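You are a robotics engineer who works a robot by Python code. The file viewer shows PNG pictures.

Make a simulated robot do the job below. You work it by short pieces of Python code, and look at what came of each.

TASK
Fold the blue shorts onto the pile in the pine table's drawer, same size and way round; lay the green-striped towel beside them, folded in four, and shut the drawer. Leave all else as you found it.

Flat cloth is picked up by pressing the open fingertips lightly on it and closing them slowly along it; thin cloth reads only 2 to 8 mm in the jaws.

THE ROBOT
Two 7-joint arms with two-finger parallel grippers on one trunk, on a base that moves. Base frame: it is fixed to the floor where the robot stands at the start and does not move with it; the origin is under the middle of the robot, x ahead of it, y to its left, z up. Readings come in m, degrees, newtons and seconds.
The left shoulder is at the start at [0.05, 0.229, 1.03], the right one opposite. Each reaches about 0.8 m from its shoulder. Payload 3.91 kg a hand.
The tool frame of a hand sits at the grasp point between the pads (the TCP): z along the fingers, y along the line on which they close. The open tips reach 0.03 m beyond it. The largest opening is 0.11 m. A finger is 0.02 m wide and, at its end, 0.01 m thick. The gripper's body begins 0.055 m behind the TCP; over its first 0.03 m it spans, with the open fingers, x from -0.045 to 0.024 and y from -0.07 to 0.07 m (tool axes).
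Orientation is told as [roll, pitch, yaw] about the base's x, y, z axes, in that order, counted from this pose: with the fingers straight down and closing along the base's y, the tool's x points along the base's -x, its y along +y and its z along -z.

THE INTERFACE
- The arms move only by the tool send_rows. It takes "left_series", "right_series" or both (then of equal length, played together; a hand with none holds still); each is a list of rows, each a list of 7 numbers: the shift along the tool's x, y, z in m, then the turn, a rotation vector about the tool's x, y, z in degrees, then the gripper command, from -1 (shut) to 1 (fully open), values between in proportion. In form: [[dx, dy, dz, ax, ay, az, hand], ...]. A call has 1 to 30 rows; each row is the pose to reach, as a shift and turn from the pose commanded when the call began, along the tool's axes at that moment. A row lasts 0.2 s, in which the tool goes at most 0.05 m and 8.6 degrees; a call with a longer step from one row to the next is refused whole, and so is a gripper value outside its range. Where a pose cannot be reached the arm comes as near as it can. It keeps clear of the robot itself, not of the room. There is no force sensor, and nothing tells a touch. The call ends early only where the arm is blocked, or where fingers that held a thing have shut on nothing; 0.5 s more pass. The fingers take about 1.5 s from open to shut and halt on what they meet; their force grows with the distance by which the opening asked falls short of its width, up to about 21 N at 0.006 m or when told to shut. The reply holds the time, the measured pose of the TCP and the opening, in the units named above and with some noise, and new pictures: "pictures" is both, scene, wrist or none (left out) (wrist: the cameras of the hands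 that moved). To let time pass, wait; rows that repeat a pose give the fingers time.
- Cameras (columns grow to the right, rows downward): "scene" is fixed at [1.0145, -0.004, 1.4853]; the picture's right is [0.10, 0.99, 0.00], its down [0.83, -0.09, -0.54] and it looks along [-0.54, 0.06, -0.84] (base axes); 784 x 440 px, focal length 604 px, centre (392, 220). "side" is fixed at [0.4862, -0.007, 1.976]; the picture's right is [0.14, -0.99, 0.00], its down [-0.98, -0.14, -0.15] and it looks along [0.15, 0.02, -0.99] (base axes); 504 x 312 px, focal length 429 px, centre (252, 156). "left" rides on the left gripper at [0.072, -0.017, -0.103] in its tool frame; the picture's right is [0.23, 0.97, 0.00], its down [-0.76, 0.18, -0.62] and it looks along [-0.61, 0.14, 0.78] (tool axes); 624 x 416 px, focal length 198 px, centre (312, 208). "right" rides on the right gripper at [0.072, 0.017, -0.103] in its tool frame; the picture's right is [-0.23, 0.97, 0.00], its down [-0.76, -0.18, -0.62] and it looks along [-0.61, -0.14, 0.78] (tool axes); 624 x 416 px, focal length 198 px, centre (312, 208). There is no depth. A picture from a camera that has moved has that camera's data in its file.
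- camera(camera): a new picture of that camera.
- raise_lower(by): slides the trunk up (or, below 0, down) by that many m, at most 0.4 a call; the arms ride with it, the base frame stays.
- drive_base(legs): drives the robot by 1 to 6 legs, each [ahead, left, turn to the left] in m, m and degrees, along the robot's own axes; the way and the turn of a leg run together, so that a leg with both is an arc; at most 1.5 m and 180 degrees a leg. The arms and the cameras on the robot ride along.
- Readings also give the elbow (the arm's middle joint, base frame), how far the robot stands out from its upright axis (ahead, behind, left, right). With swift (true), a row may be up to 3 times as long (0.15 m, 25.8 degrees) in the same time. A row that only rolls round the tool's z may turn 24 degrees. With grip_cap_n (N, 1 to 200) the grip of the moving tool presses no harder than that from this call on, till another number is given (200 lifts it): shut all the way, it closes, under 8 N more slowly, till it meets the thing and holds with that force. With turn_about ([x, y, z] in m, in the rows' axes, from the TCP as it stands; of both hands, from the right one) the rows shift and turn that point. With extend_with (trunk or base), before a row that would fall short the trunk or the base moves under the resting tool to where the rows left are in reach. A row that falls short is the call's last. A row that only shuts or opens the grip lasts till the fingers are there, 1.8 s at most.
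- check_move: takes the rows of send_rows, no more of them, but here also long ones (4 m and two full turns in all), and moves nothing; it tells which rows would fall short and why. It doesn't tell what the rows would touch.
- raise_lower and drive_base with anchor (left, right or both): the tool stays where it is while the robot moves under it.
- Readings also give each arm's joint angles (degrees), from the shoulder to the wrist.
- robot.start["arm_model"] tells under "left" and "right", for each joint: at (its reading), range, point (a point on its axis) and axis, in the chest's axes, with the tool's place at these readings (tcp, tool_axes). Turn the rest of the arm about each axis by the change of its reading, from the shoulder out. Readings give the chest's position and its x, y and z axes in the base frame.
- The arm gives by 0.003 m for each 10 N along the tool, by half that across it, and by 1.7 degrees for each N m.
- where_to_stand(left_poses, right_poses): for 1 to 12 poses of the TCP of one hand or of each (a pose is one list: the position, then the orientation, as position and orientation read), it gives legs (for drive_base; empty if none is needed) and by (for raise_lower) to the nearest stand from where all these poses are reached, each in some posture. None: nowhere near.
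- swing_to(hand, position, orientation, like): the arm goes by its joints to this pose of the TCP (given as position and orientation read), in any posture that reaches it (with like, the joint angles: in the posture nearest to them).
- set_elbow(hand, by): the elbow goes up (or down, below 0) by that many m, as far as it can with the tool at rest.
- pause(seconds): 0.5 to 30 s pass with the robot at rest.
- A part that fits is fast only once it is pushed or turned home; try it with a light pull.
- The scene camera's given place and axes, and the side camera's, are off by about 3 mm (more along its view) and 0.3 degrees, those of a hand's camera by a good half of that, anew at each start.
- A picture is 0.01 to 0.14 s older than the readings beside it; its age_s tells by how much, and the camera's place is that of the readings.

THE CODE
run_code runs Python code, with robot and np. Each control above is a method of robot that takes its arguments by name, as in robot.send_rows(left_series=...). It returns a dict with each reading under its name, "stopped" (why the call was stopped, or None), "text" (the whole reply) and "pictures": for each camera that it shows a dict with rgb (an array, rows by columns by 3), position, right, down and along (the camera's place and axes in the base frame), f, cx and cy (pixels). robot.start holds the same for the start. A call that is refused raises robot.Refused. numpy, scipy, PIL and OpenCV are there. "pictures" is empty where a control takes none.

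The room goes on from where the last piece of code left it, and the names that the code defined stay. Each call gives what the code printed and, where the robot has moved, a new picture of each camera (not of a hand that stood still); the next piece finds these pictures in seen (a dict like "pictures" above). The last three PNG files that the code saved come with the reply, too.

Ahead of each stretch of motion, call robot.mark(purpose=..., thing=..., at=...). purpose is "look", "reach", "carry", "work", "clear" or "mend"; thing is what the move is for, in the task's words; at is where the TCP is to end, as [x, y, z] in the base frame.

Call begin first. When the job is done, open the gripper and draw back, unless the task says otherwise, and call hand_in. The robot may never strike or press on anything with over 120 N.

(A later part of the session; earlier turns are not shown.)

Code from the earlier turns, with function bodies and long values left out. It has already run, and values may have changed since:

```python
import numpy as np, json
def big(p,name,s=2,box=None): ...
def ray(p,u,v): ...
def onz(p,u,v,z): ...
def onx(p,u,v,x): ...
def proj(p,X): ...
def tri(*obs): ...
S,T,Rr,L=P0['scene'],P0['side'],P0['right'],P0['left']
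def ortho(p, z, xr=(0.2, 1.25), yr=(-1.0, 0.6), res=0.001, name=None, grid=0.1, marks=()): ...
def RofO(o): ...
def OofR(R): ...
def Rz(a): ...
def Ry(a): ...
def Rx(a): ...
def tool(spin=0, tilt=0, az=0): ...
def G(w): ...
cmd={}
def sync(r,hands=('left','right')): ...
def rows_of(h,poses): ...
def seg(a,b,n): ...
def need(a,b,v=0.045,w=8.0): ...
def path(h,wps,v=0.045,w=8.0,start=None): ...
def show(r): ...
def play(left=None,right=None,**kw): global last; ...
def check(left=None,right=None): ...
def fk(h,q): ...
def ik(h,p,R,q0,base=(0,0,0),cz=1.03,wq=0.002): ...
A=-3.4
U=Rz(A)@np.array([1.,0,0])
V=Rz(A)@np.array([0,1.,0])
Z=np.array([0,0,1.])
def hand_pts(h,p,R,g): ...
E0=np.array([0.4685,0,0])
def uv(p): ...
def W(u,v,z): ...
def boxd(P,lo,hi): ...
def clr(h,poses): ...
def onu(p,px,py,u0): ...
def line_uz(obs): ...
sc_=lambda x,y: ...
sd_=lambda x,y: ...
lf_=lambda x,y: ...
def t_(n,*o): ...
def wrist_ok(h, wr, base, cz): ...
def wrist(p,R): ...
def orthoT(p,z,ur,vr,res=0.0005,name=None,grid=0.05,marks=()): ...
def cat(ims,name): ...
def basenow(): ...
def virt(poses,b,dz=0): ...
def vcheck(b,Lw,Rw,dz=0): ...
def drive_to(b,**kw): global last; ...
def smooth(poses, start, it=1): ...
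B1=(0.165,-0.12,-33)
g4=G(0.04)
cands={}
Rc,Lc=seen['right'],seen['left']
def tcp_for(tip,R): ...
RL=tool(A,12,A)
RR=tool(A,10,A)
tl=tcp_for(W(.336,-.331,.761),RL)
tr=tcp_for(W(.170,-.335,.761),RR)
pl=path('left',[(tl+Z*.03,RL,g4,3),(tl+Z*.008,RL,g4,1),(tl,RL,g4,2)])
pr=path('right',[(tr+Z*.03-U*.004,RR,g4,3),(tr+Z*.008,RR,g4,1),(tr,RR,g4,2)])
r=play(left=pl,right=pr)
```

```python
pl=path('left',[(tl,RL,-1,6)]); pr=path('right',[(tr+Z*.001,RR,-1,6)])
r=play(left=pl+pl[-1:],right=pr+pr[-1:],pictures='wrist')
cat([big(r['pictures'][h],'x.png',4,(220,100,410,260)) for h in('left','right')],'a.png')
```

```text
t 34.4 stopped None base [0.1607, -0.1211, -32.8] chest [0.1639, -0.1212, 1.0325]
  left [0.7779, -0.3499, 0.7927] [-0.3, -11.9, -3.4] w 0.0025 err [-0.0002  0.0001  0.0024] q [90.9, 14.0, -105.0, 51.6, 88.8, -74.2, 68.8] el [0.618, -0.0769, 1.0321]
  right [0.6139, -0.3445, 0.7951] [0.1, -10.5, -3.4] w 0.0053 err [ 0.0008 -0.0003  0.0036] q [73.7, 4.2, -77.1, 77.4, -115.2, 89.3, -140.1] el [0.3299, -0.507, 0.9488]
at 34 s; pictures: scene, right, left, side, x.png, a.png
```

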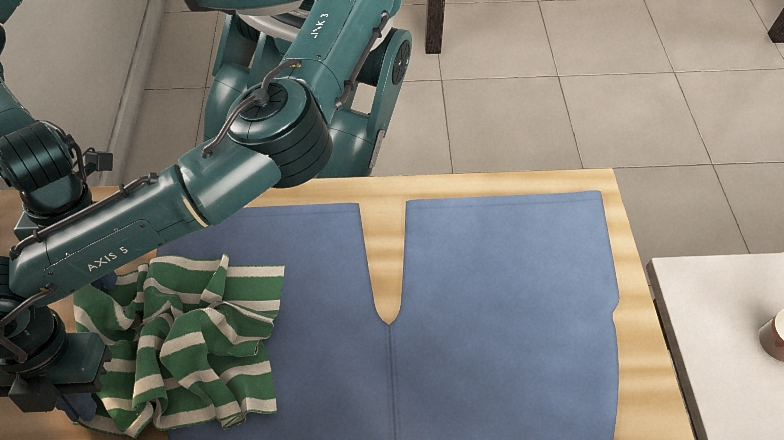

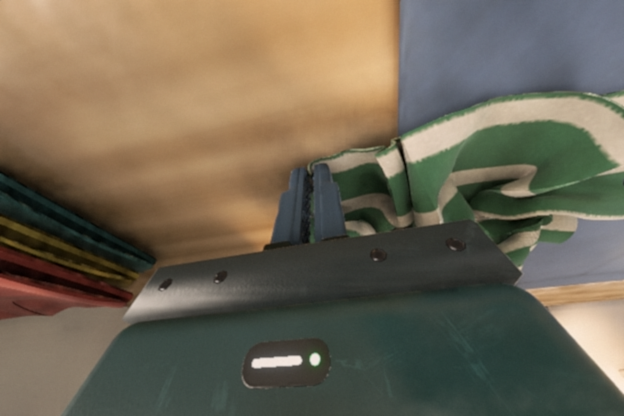

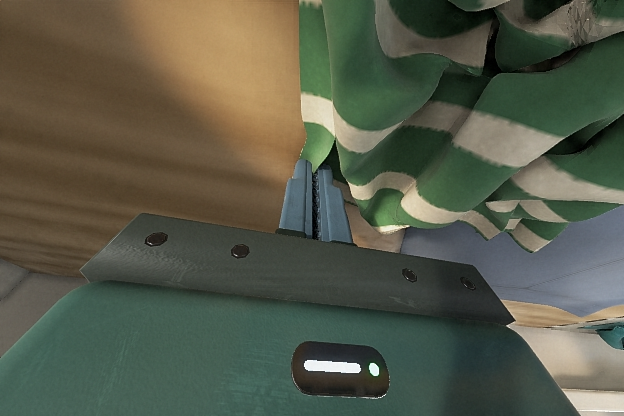

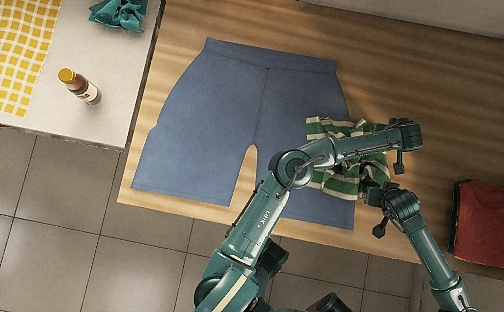

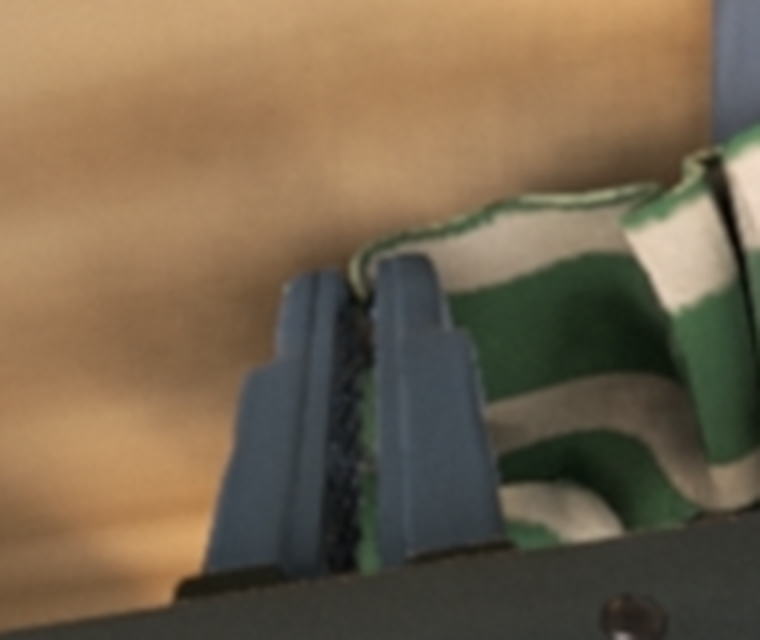

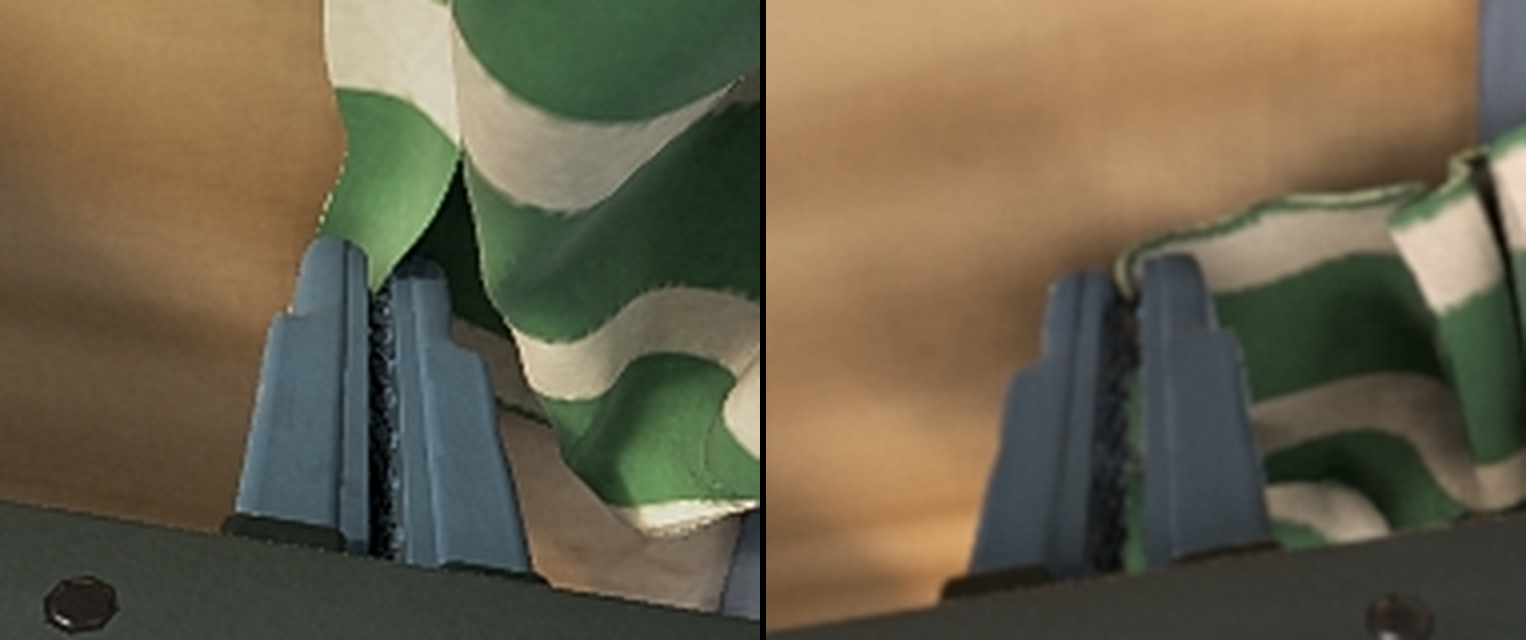

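```python
L1=(W(.315,-.29,.98),tool(A,22,-35),-1);R1_=(W(.125,-.29,.98),tool(A,15,-20),-1)
pl=path('left',[(tl+Z*.02,RL,-1,1),(*L1,5)]); pr=path('right',[(tr+Z*.02,RR,-1,1),(*R1_,5)])
check(left=pl,right=pr)
robot.mark(purpose='work',thing='the green-striped towel',at=R1_[0].tolist())
r=play(left=pl,right=pr)
```

```text
every row is in reach
t 36.1 stopped None base [0.1607, -0.1211, -32.8] chest [0.1647, -0.1218, 1.0313]
  left [0.7658, -0.3088, 0.9805] [-11.9, -18.5, -1.3] w 0.0025 err [ 0.0001 -0.0006  0.0005] q [109.5, 31.0, -98.1, 76.5, 90.7, -80.0, 75.5] el [0.628, 0.0199, 1.121]
  right [0.5759, -0.297, 0.9797] [-4.6, -14.3, -2.7] w 0.0023 err [-0.0002 -0.0001 -0.0003] q [99.5, 2.1, -76.6, 86.6, -95.7, 99.7, -126.2] el [0.341, -0.5009, 1.0869]
at 36 s; pictures: scene, right, left, side
```

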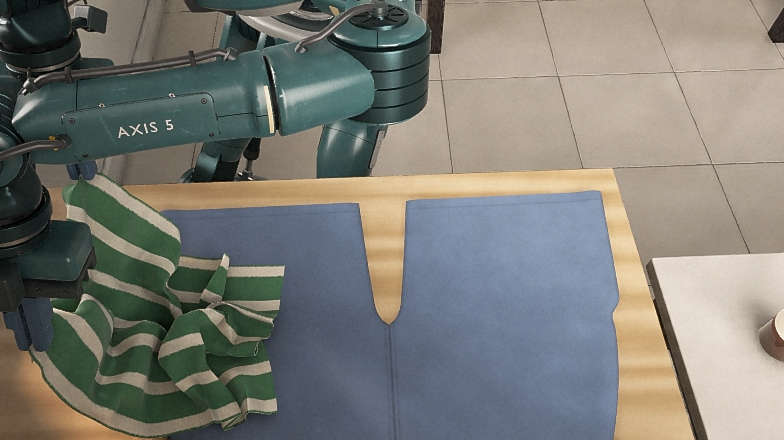

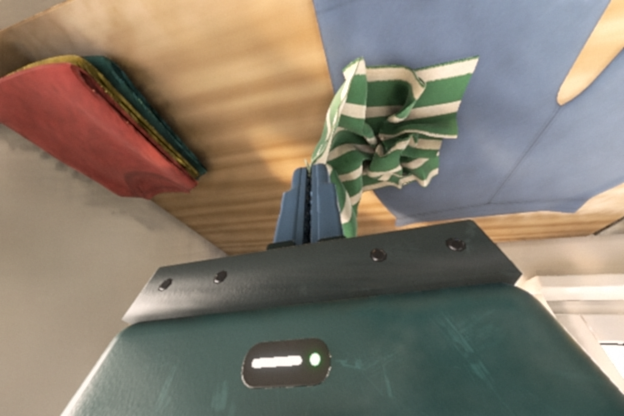

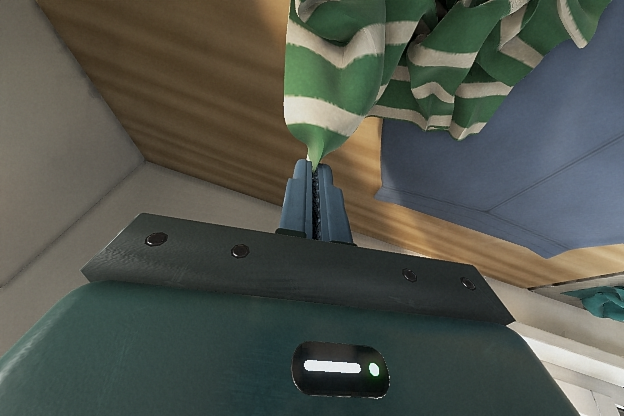

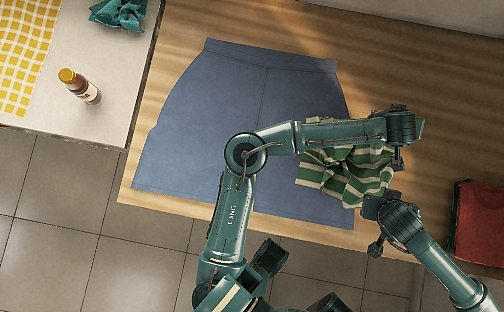

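```python
big(seen['scene'],'a.png',4,(0,150,300,440)); big(seen['right'],'b.png',5,(290,40,500,250)); big(seen['side'],'c.png',7,(280,90,440,230))
```

```text
at 36 s; pictures: a.png, b.png, c.png
```

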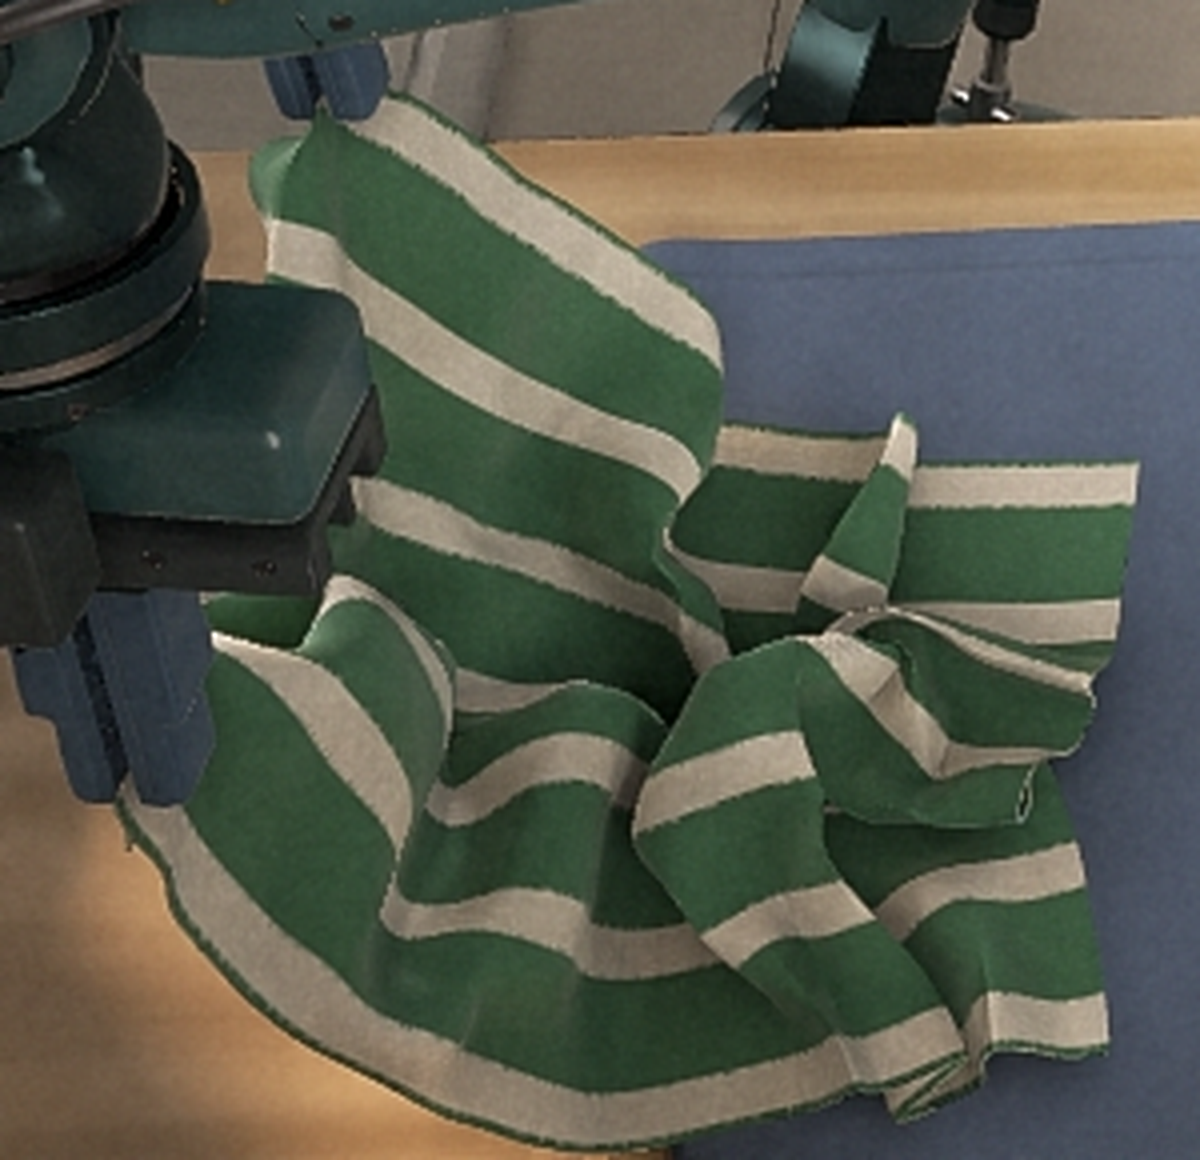

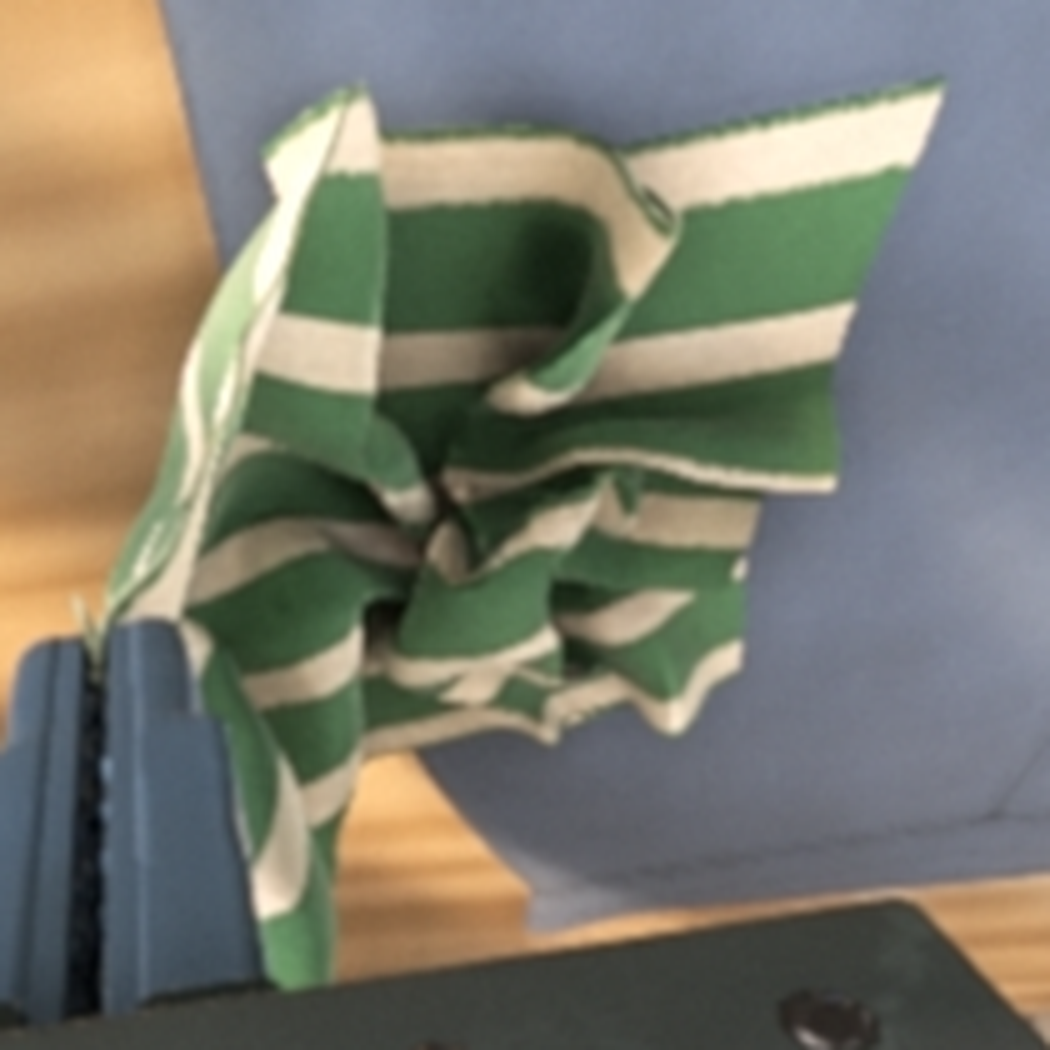

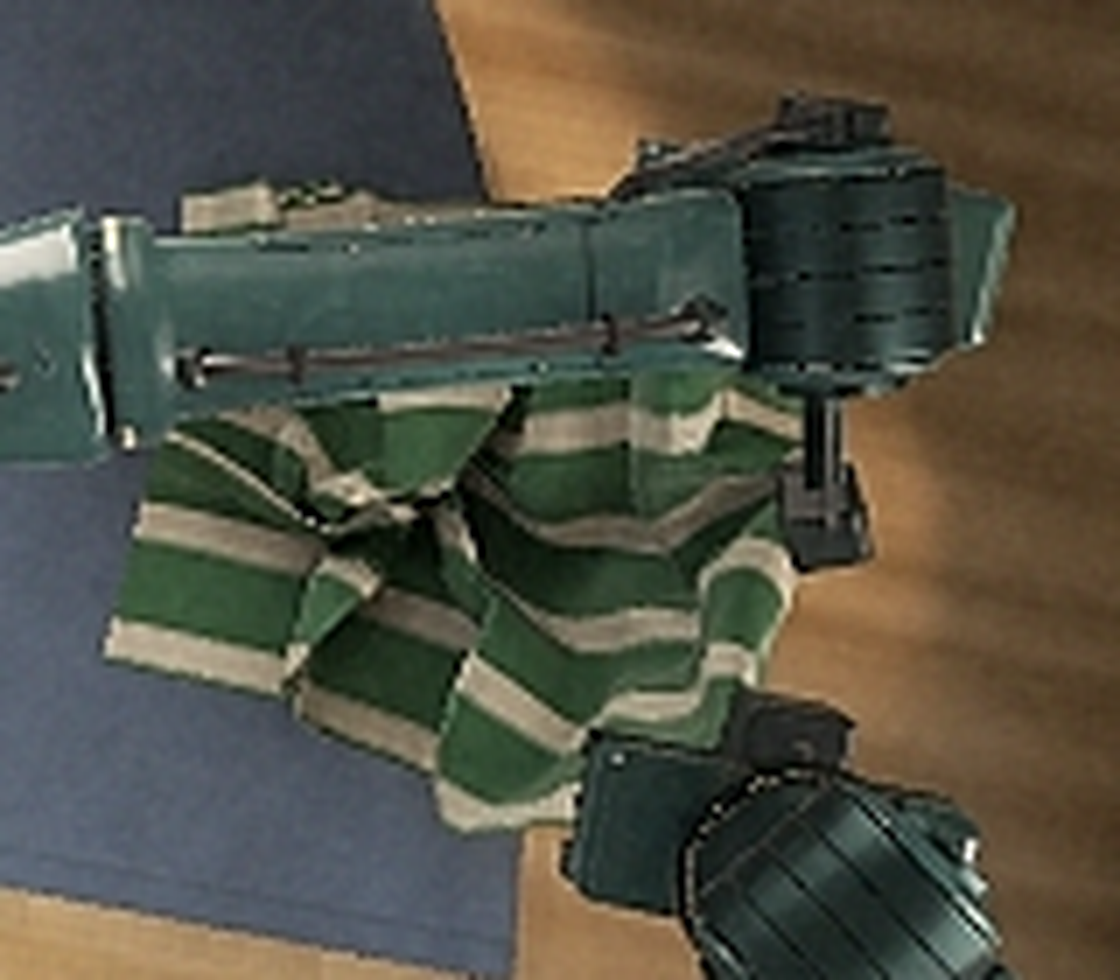

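```python
L2=(W(.30,-.25,1.13),tool(A,38,-45),-1);R2_=(W(.07,-.25,1.13),tool(A,22,-30),-1)
L3=(W(.275,-.28,1.28),tool(A,52,-50),-1);R3_=(W(.005,-.28,1.28),tool(A,32,-40),-1)
pl=smooth(path('left',[(*L2,5),(*L3,6)]),cmd['left']); pr=smooth(path('right',[(*R2_,5),(*R3_,6)]),cmd['right'])
rr=check(left=pl,right=pr)
if 'every row' in rr['text']:
    robot.mark(purpose='work',thing='the green-striped towel',at=R3_[0].tolist())
    r=play(left=pl,right=pr)
```

```text
every row is in reach
t 40.6 stopped None base [0.1607, -0.1211, -32.8] chest [0.1645, -0.1216, 1.0314]
  left [0.7271, -0.2949, 1.2805] [-42.9, -32.8, 9.9] w 0.0025 err [0.0007 0.0009 0.0005] q [131.4, 31.6, -84.5, 70.0, 92.7, -79.8, 73.1] el [0.582, 0.053, 1.214]
  right [0.4572, -0.28, 1.2799] [-20.3, -25.1, 1.0] w 0.0023 err [ 0.0003 -0.0002 -0.0001] q [150.8, 3.1, -82.0, 70.1, -65.9, 111.2, -138.0] el [0.2079, -0.42, 1.304]
at 41 s; pictures: scene, right, left, side
```

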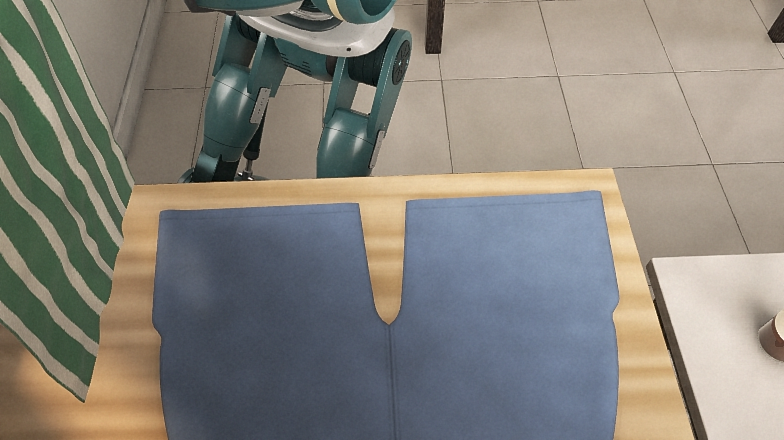

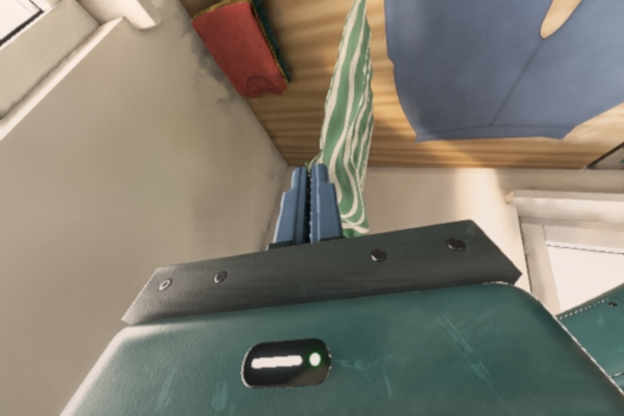

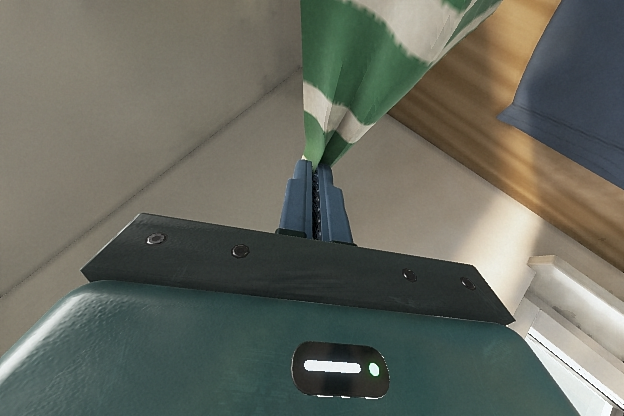

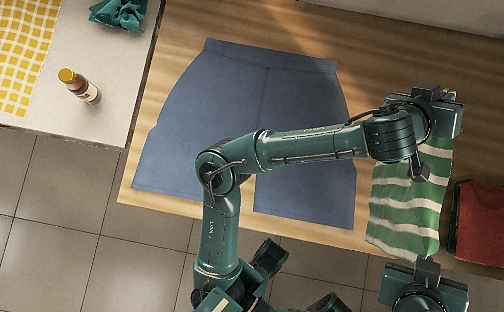

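```python
big(seen['scene'],'a.png',3,(0,0,300,440)); big(seen['side'],'c.png',6,(330,80,504,300))
Sx,Tx,Rx_=seen['scene'],seen['side'],seen['right']
t_('near bottom',(Sx,134,183),(Tx,366,240))
def onv(p,px,py,v0):
    o,d=ray(p,px,py); return o+d*((v0-(o-E0)@V)/(d@V))
for v0 in(-.28,-.29,-.30): print(v0,uv(onv(Sx,85,403,v0)),uv(onv(Sx,134,183,v0)))
for h in('left','right'): print(h,uv(cmd[h][0]+cmd[h][1][:,2]*.03))
```

```text
near bottom [ 0.4808 -0.312   0.81  ] uvz [ 0.0308 -0.3107  0.81  ] [0.0031, 0.0031]
-0.28 [ 0.3505 -0.28    0.8598] [ 0.0726 -0.28    0.8652]
-0.29 [ 0.3442 -0.29    0.8395] [ 0.0573 -0.29    0.8451]
-0.3 [ 0.3379 -0.3     0.8193] [ 0.0419 -0.3     0.825 ]
left [ 0.2912 -0.2972  1.2615]
right [ 0.0178 -0.2895  1.2546]
at 41 s; pictures: a.png, c.png
```

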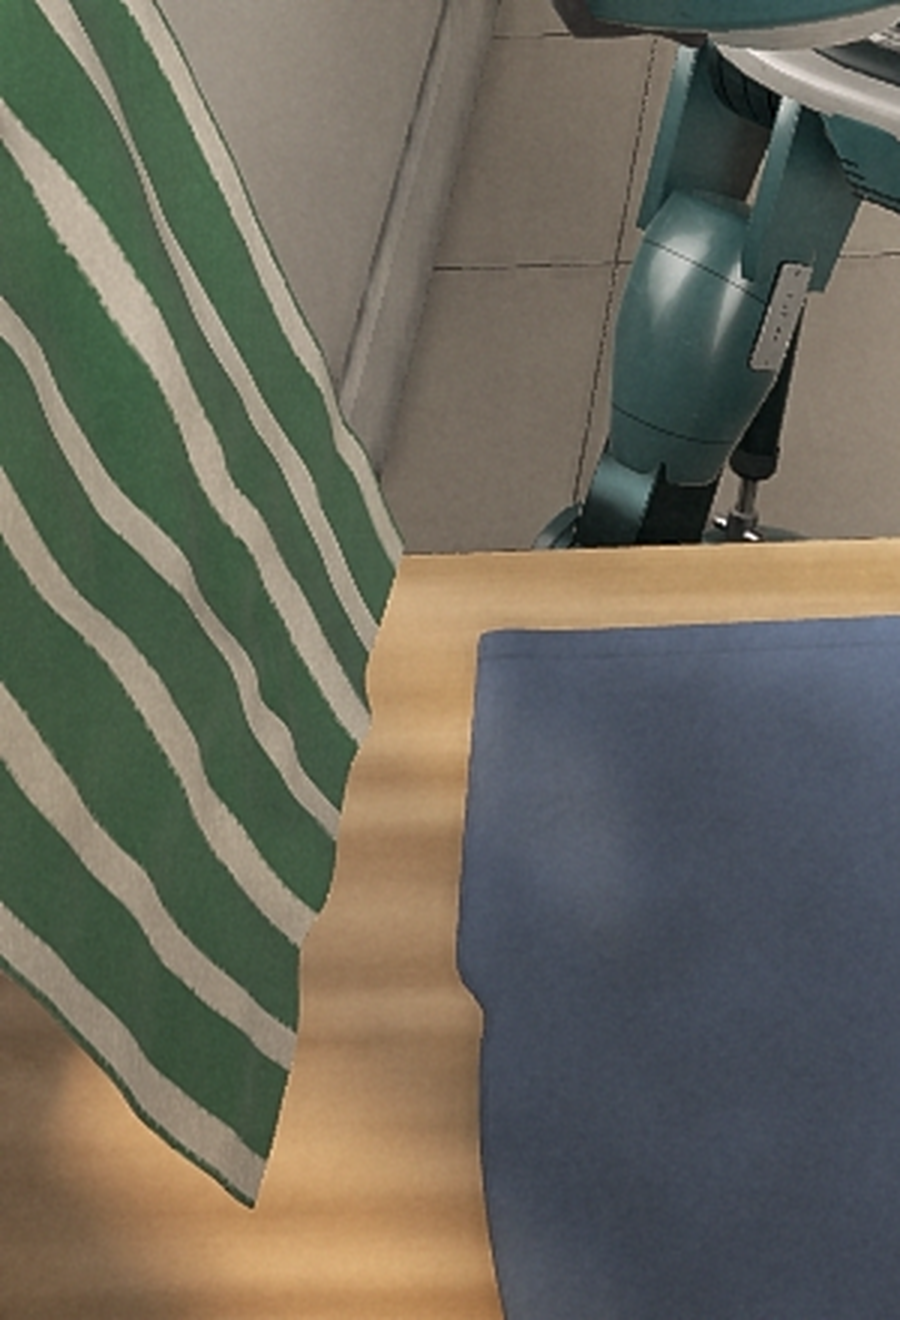

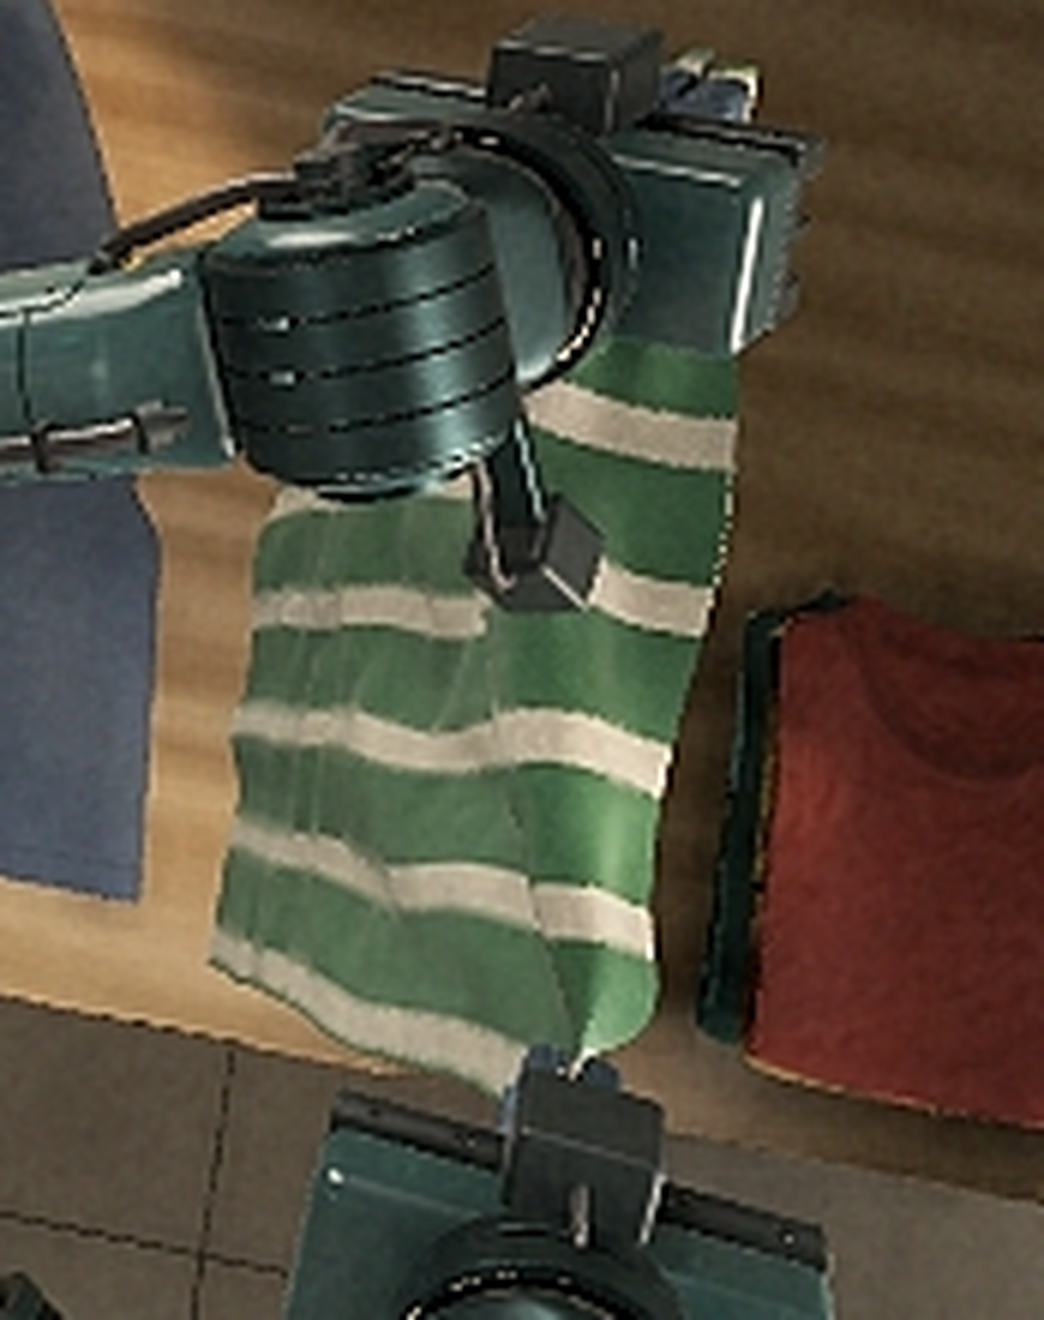

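```python
s2=robot.camera(camera='scene')['pictures']['scene']; t2=robot.camera(camera='side')['pictures']['side']
cat([big(Sx,'x.png',2,(0,0,300,440)),big(s2,'x.png',2,(0,0,300,440))],'a.png'); big(t2,'c.png',6,(330,80,504,300))
import os; os.remove('x.png')
```

```text
at 44 s; pictures: a.png, c.png
```

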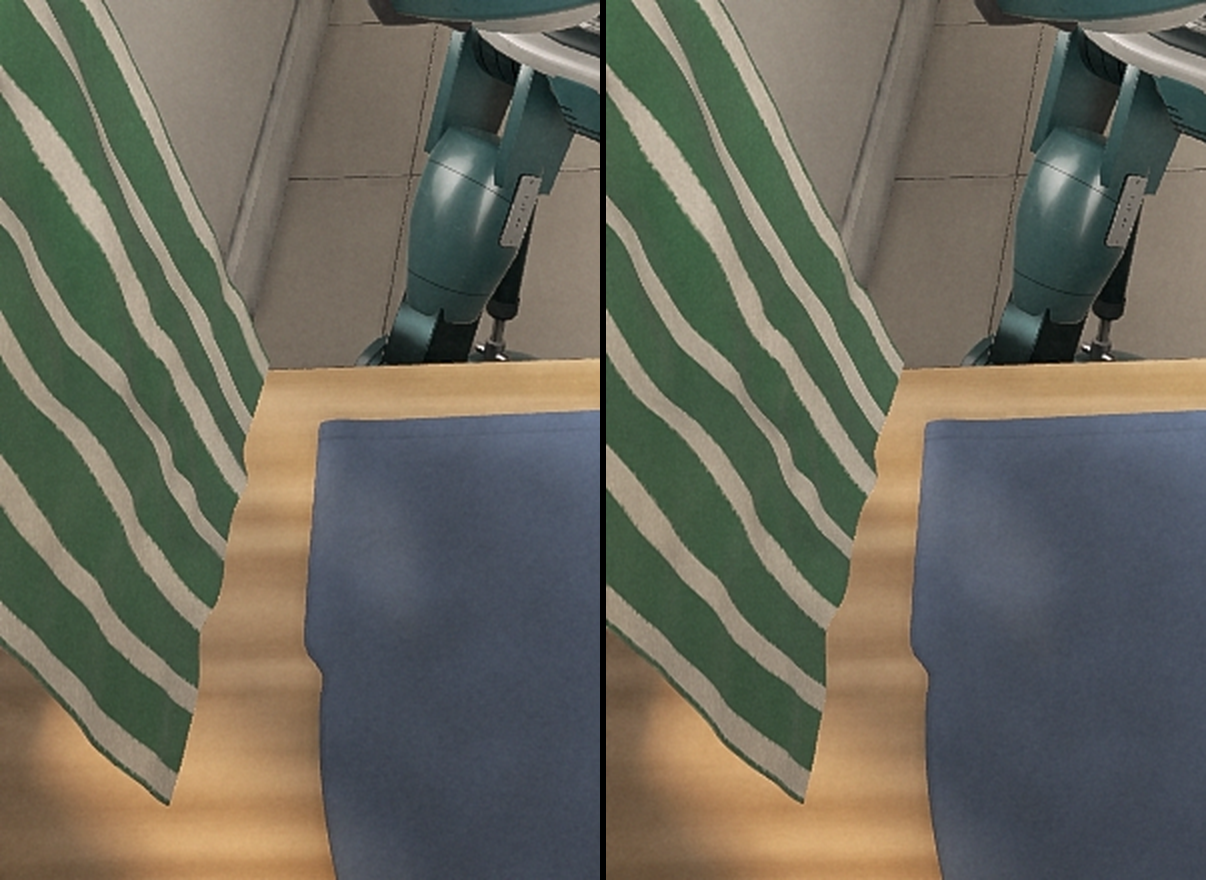

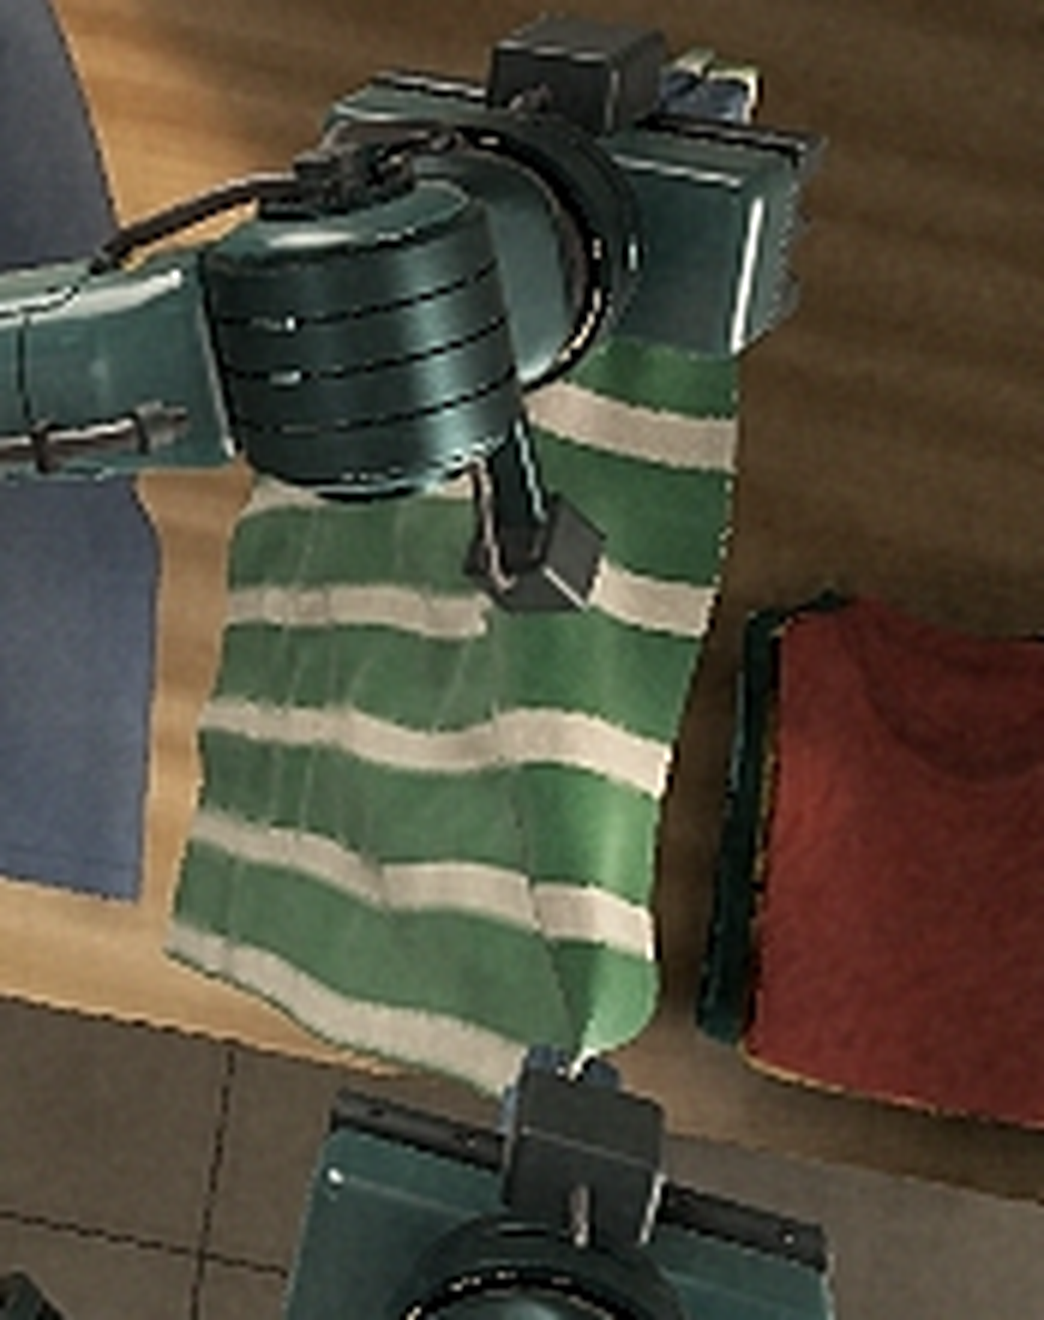

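```python
s3=robot.camera(camera='scene')['pictures']['scene']; t3=robot.camera(camera='side')['pictures']['side']
print(np.abs(s3['rgb'][:,:200].astype(int)-s2['rgb'][:,:200]).mean())
t_('near bottom',(s2,(903-606)/2,367/2),(t2,330+165/6,80+950/6))
t_('stripe3',(s2,(873-606)/2,490/2),(t2,330+200/6,80+718/6))
t_('stripe5',(s2,(830-606)/2,620/2),(t2,330+238/6,80+508/6))
for v0 in(-.27,-.28,-.29): print(v0,uv(onv(s2,(803-606)/2,803/2,v0)))
```

```text
1.906628787878788
near bottom [ 0.4824 -0.291   0.8083] uvz [ 0.0311 -0.2897  0.8083] [0.0016, 0.0016]
stripe3 [ 0.5866 -0.2948  0.8165] uvz [ 0.1354 -0.2873  0.8165] [0.001, 0.001]
stripe5 [ 0.6823 -0.3014  0.8284] uvz [ 0.2313 -0.2882  0.8284] [0.0009, 0.0009]
-0.27 [ 0.3472 -0.27    0.8523]
-0.28 [ 0.3406 -0.28    0.831 ]
-0.29 [ 0.3339 -0.29    0.8098]
at 44 s; pictures: none, as the robot has not moved
```

```python
ZT=0.762
def tipw(u,v,h,R,g=-1,n=None):
    q=(tcp_for(W(u,v,ZT+h),R),R,g); return q+(n,) if n else q
uL,uR=0.267,-0.011
Lw=[tipw(uL,-.270,.440,tool(A,52,-50),n=3),tipw(uL,-.30,.410,tool(A,51,-52),n=2),tipw(uL,-.535,.185,tool(A,45,-65),n=10)]
Rw=[tipw(uR,-.270,.462,tool(A,30,-40),n=3),tipw(uR,-.30,.432,tool(A,29,-42),n=2),tipw(uR,-.535,.207,tool(A,20,-60),n=10)]
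pl=path('left',Lw);pr=path('right',Rw)
Le=[tipw(uL,-.44,.11,tool(A,40,-72),n=4),tipw(uL,-.34,.02,tool(A,35,-80),n=4)];Re=[tipw(uR,-.43,.122,tool(A,25,-75),n=4),tipw(uR,-.32,.02,tool(A,30,-90),n=4)]
rr=check(left=pl+path('left',Le,start=pl[-1]),right=pr+path('right',Re,start=pr[-1]))
if 'every row' in rr['text']:
    robot.mark(purpose='work',thing='the green-striped towel',at=pr[-1][0].tolist())
    r=play(left=pl,right=pr)
```

```text
right hand would fall short: row 3, 4, 5, 6, 7, 8, 9, 10, 11, 12, 13, 14, 15, 16, 17, 18, 19, 20, 21, 22, 23 (row 3: the arm would meet the robot's body; short by 0.008 m and 0.0 degrees; another posture of the arm reaches the last pose; with extend_with the robot looks for a place from which the rows are in reach)
at 44 s; pictures: scene, side
```

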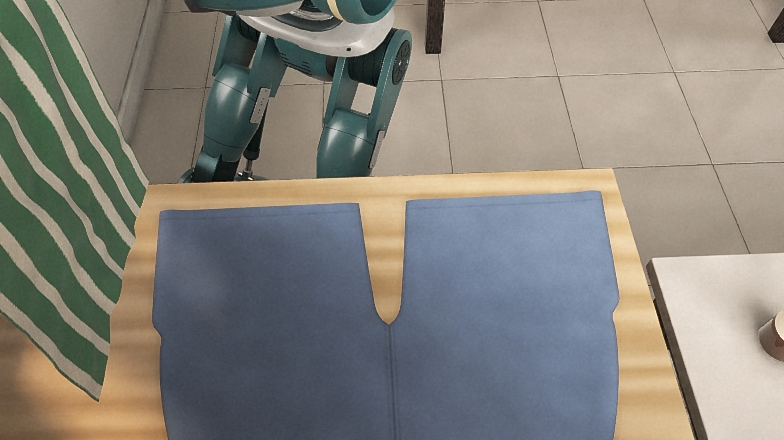

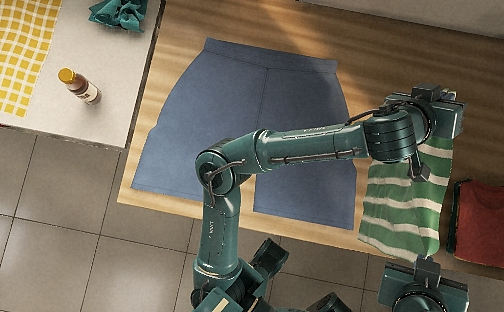

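```python
ok=None
for t0,az0 in[(22,-35),(18,-30),(22,-15),(12,-30)]:
    Lw=[tipw(uL,-.275,.440,tool(A,52,-50),n=3),tipw(uL,-.305,.410,tool(A,51,-52),n=2),tipw(uL,-.535,.185,tool(A,45,-65),n=10)]
    Rw=[tipw(uR,-.275,.462,tool(A,t0,az0),n=3),tipw(uR,-.305,.432,tool(A,t0-2,az0-3),n=2),tipw(uR,-.535,.207,tool(A,18,-60),n=10)]
    pl=path('left',Lw);pr=path('right',Rw)
    rr=check(left=pl+path('left',Le,start=pl[-1]),right=pr+path('right',Re,start=pr[-1]))
    if 'every row' in rr['text']: ok=(t0,az0);break
if ok:
    robot.mark(purpose='work',thing='the green-striped towel',at=pr[-1][0].tolist())
    r=play(left=pl,right=pr)
```

```text
every row is in reach
t 47.0 stopped None base [0.1607, -0.1211, -32.8] chest [0.1645, -0.1213, 1.0322]
  left [0.6939, -0.5301, 0.9679] [-41.6, -19.9, 4.2] w 0.0025 err [-0.0004  0.0006 -0.0003] q [99.4, 6.8, -92.9, 59.8, 79.7, -51.5, 89.0] el [0.597, -0.111, 1.0819]
  right [0.4209, -0.5251, 0.9973] [-15.3, -10.0, -2.3] w 0.0023 err [-0.0003  0.0003 -0.0002] q [124.6, 45.6, -103.2, 113.6, -81.6, 92.5, -144.5] el [0.1291, -0.6199, 1.16]
at 47 s; pictures: scene, right, left, side
```

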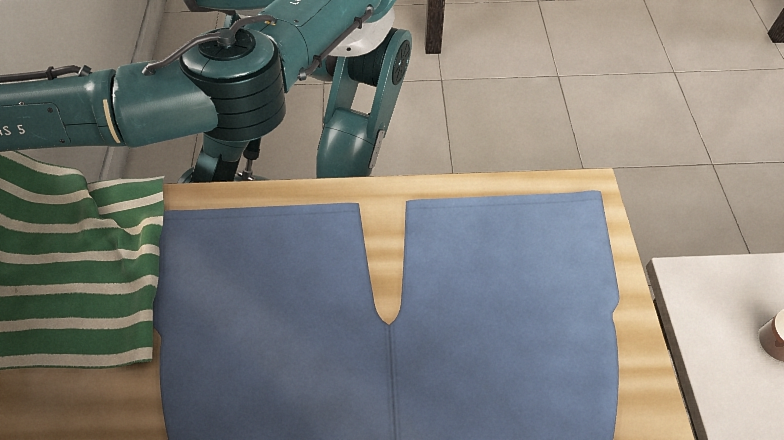

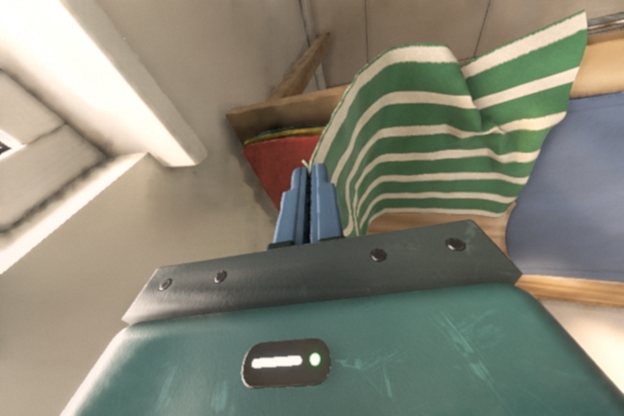

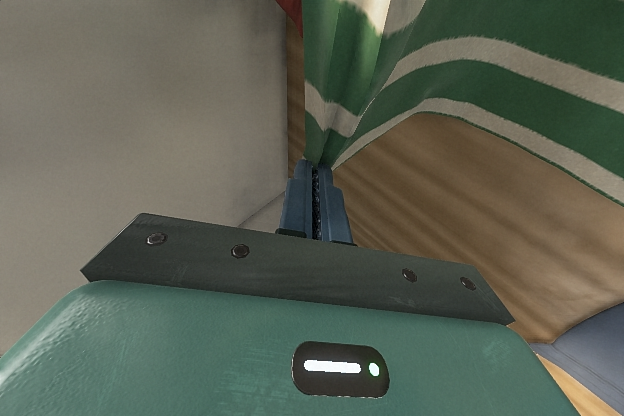

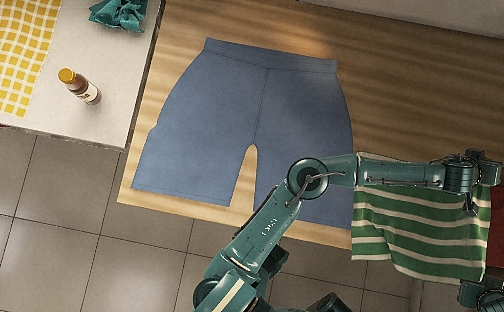

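```python
cat([orthoT(seen[c],0.764,(-0.1,0.35),(-0.6,-0.22),res=0.0007) for c in('side','scene','right')],'a.png')
big(seen['right'],'b.png',3.5,(280,0,624,260)); big(seen['scene'],'c.png',4.5,(0,130,230,390))
RS2=seen['right']
print(tri((Rx_,150,28),(RS2,203,160)), tri((Rx_,140,28),(RS2,168,166)))
```

```text
(array([ 0.4354, -0.7159,  0.9061]), [0.0085, 0.0085]) (array([ 0.423 , -0.7316,  0.9269]), [0.003, 0.003])
at 47 s; pictures: a.png, b.png, c.png
```

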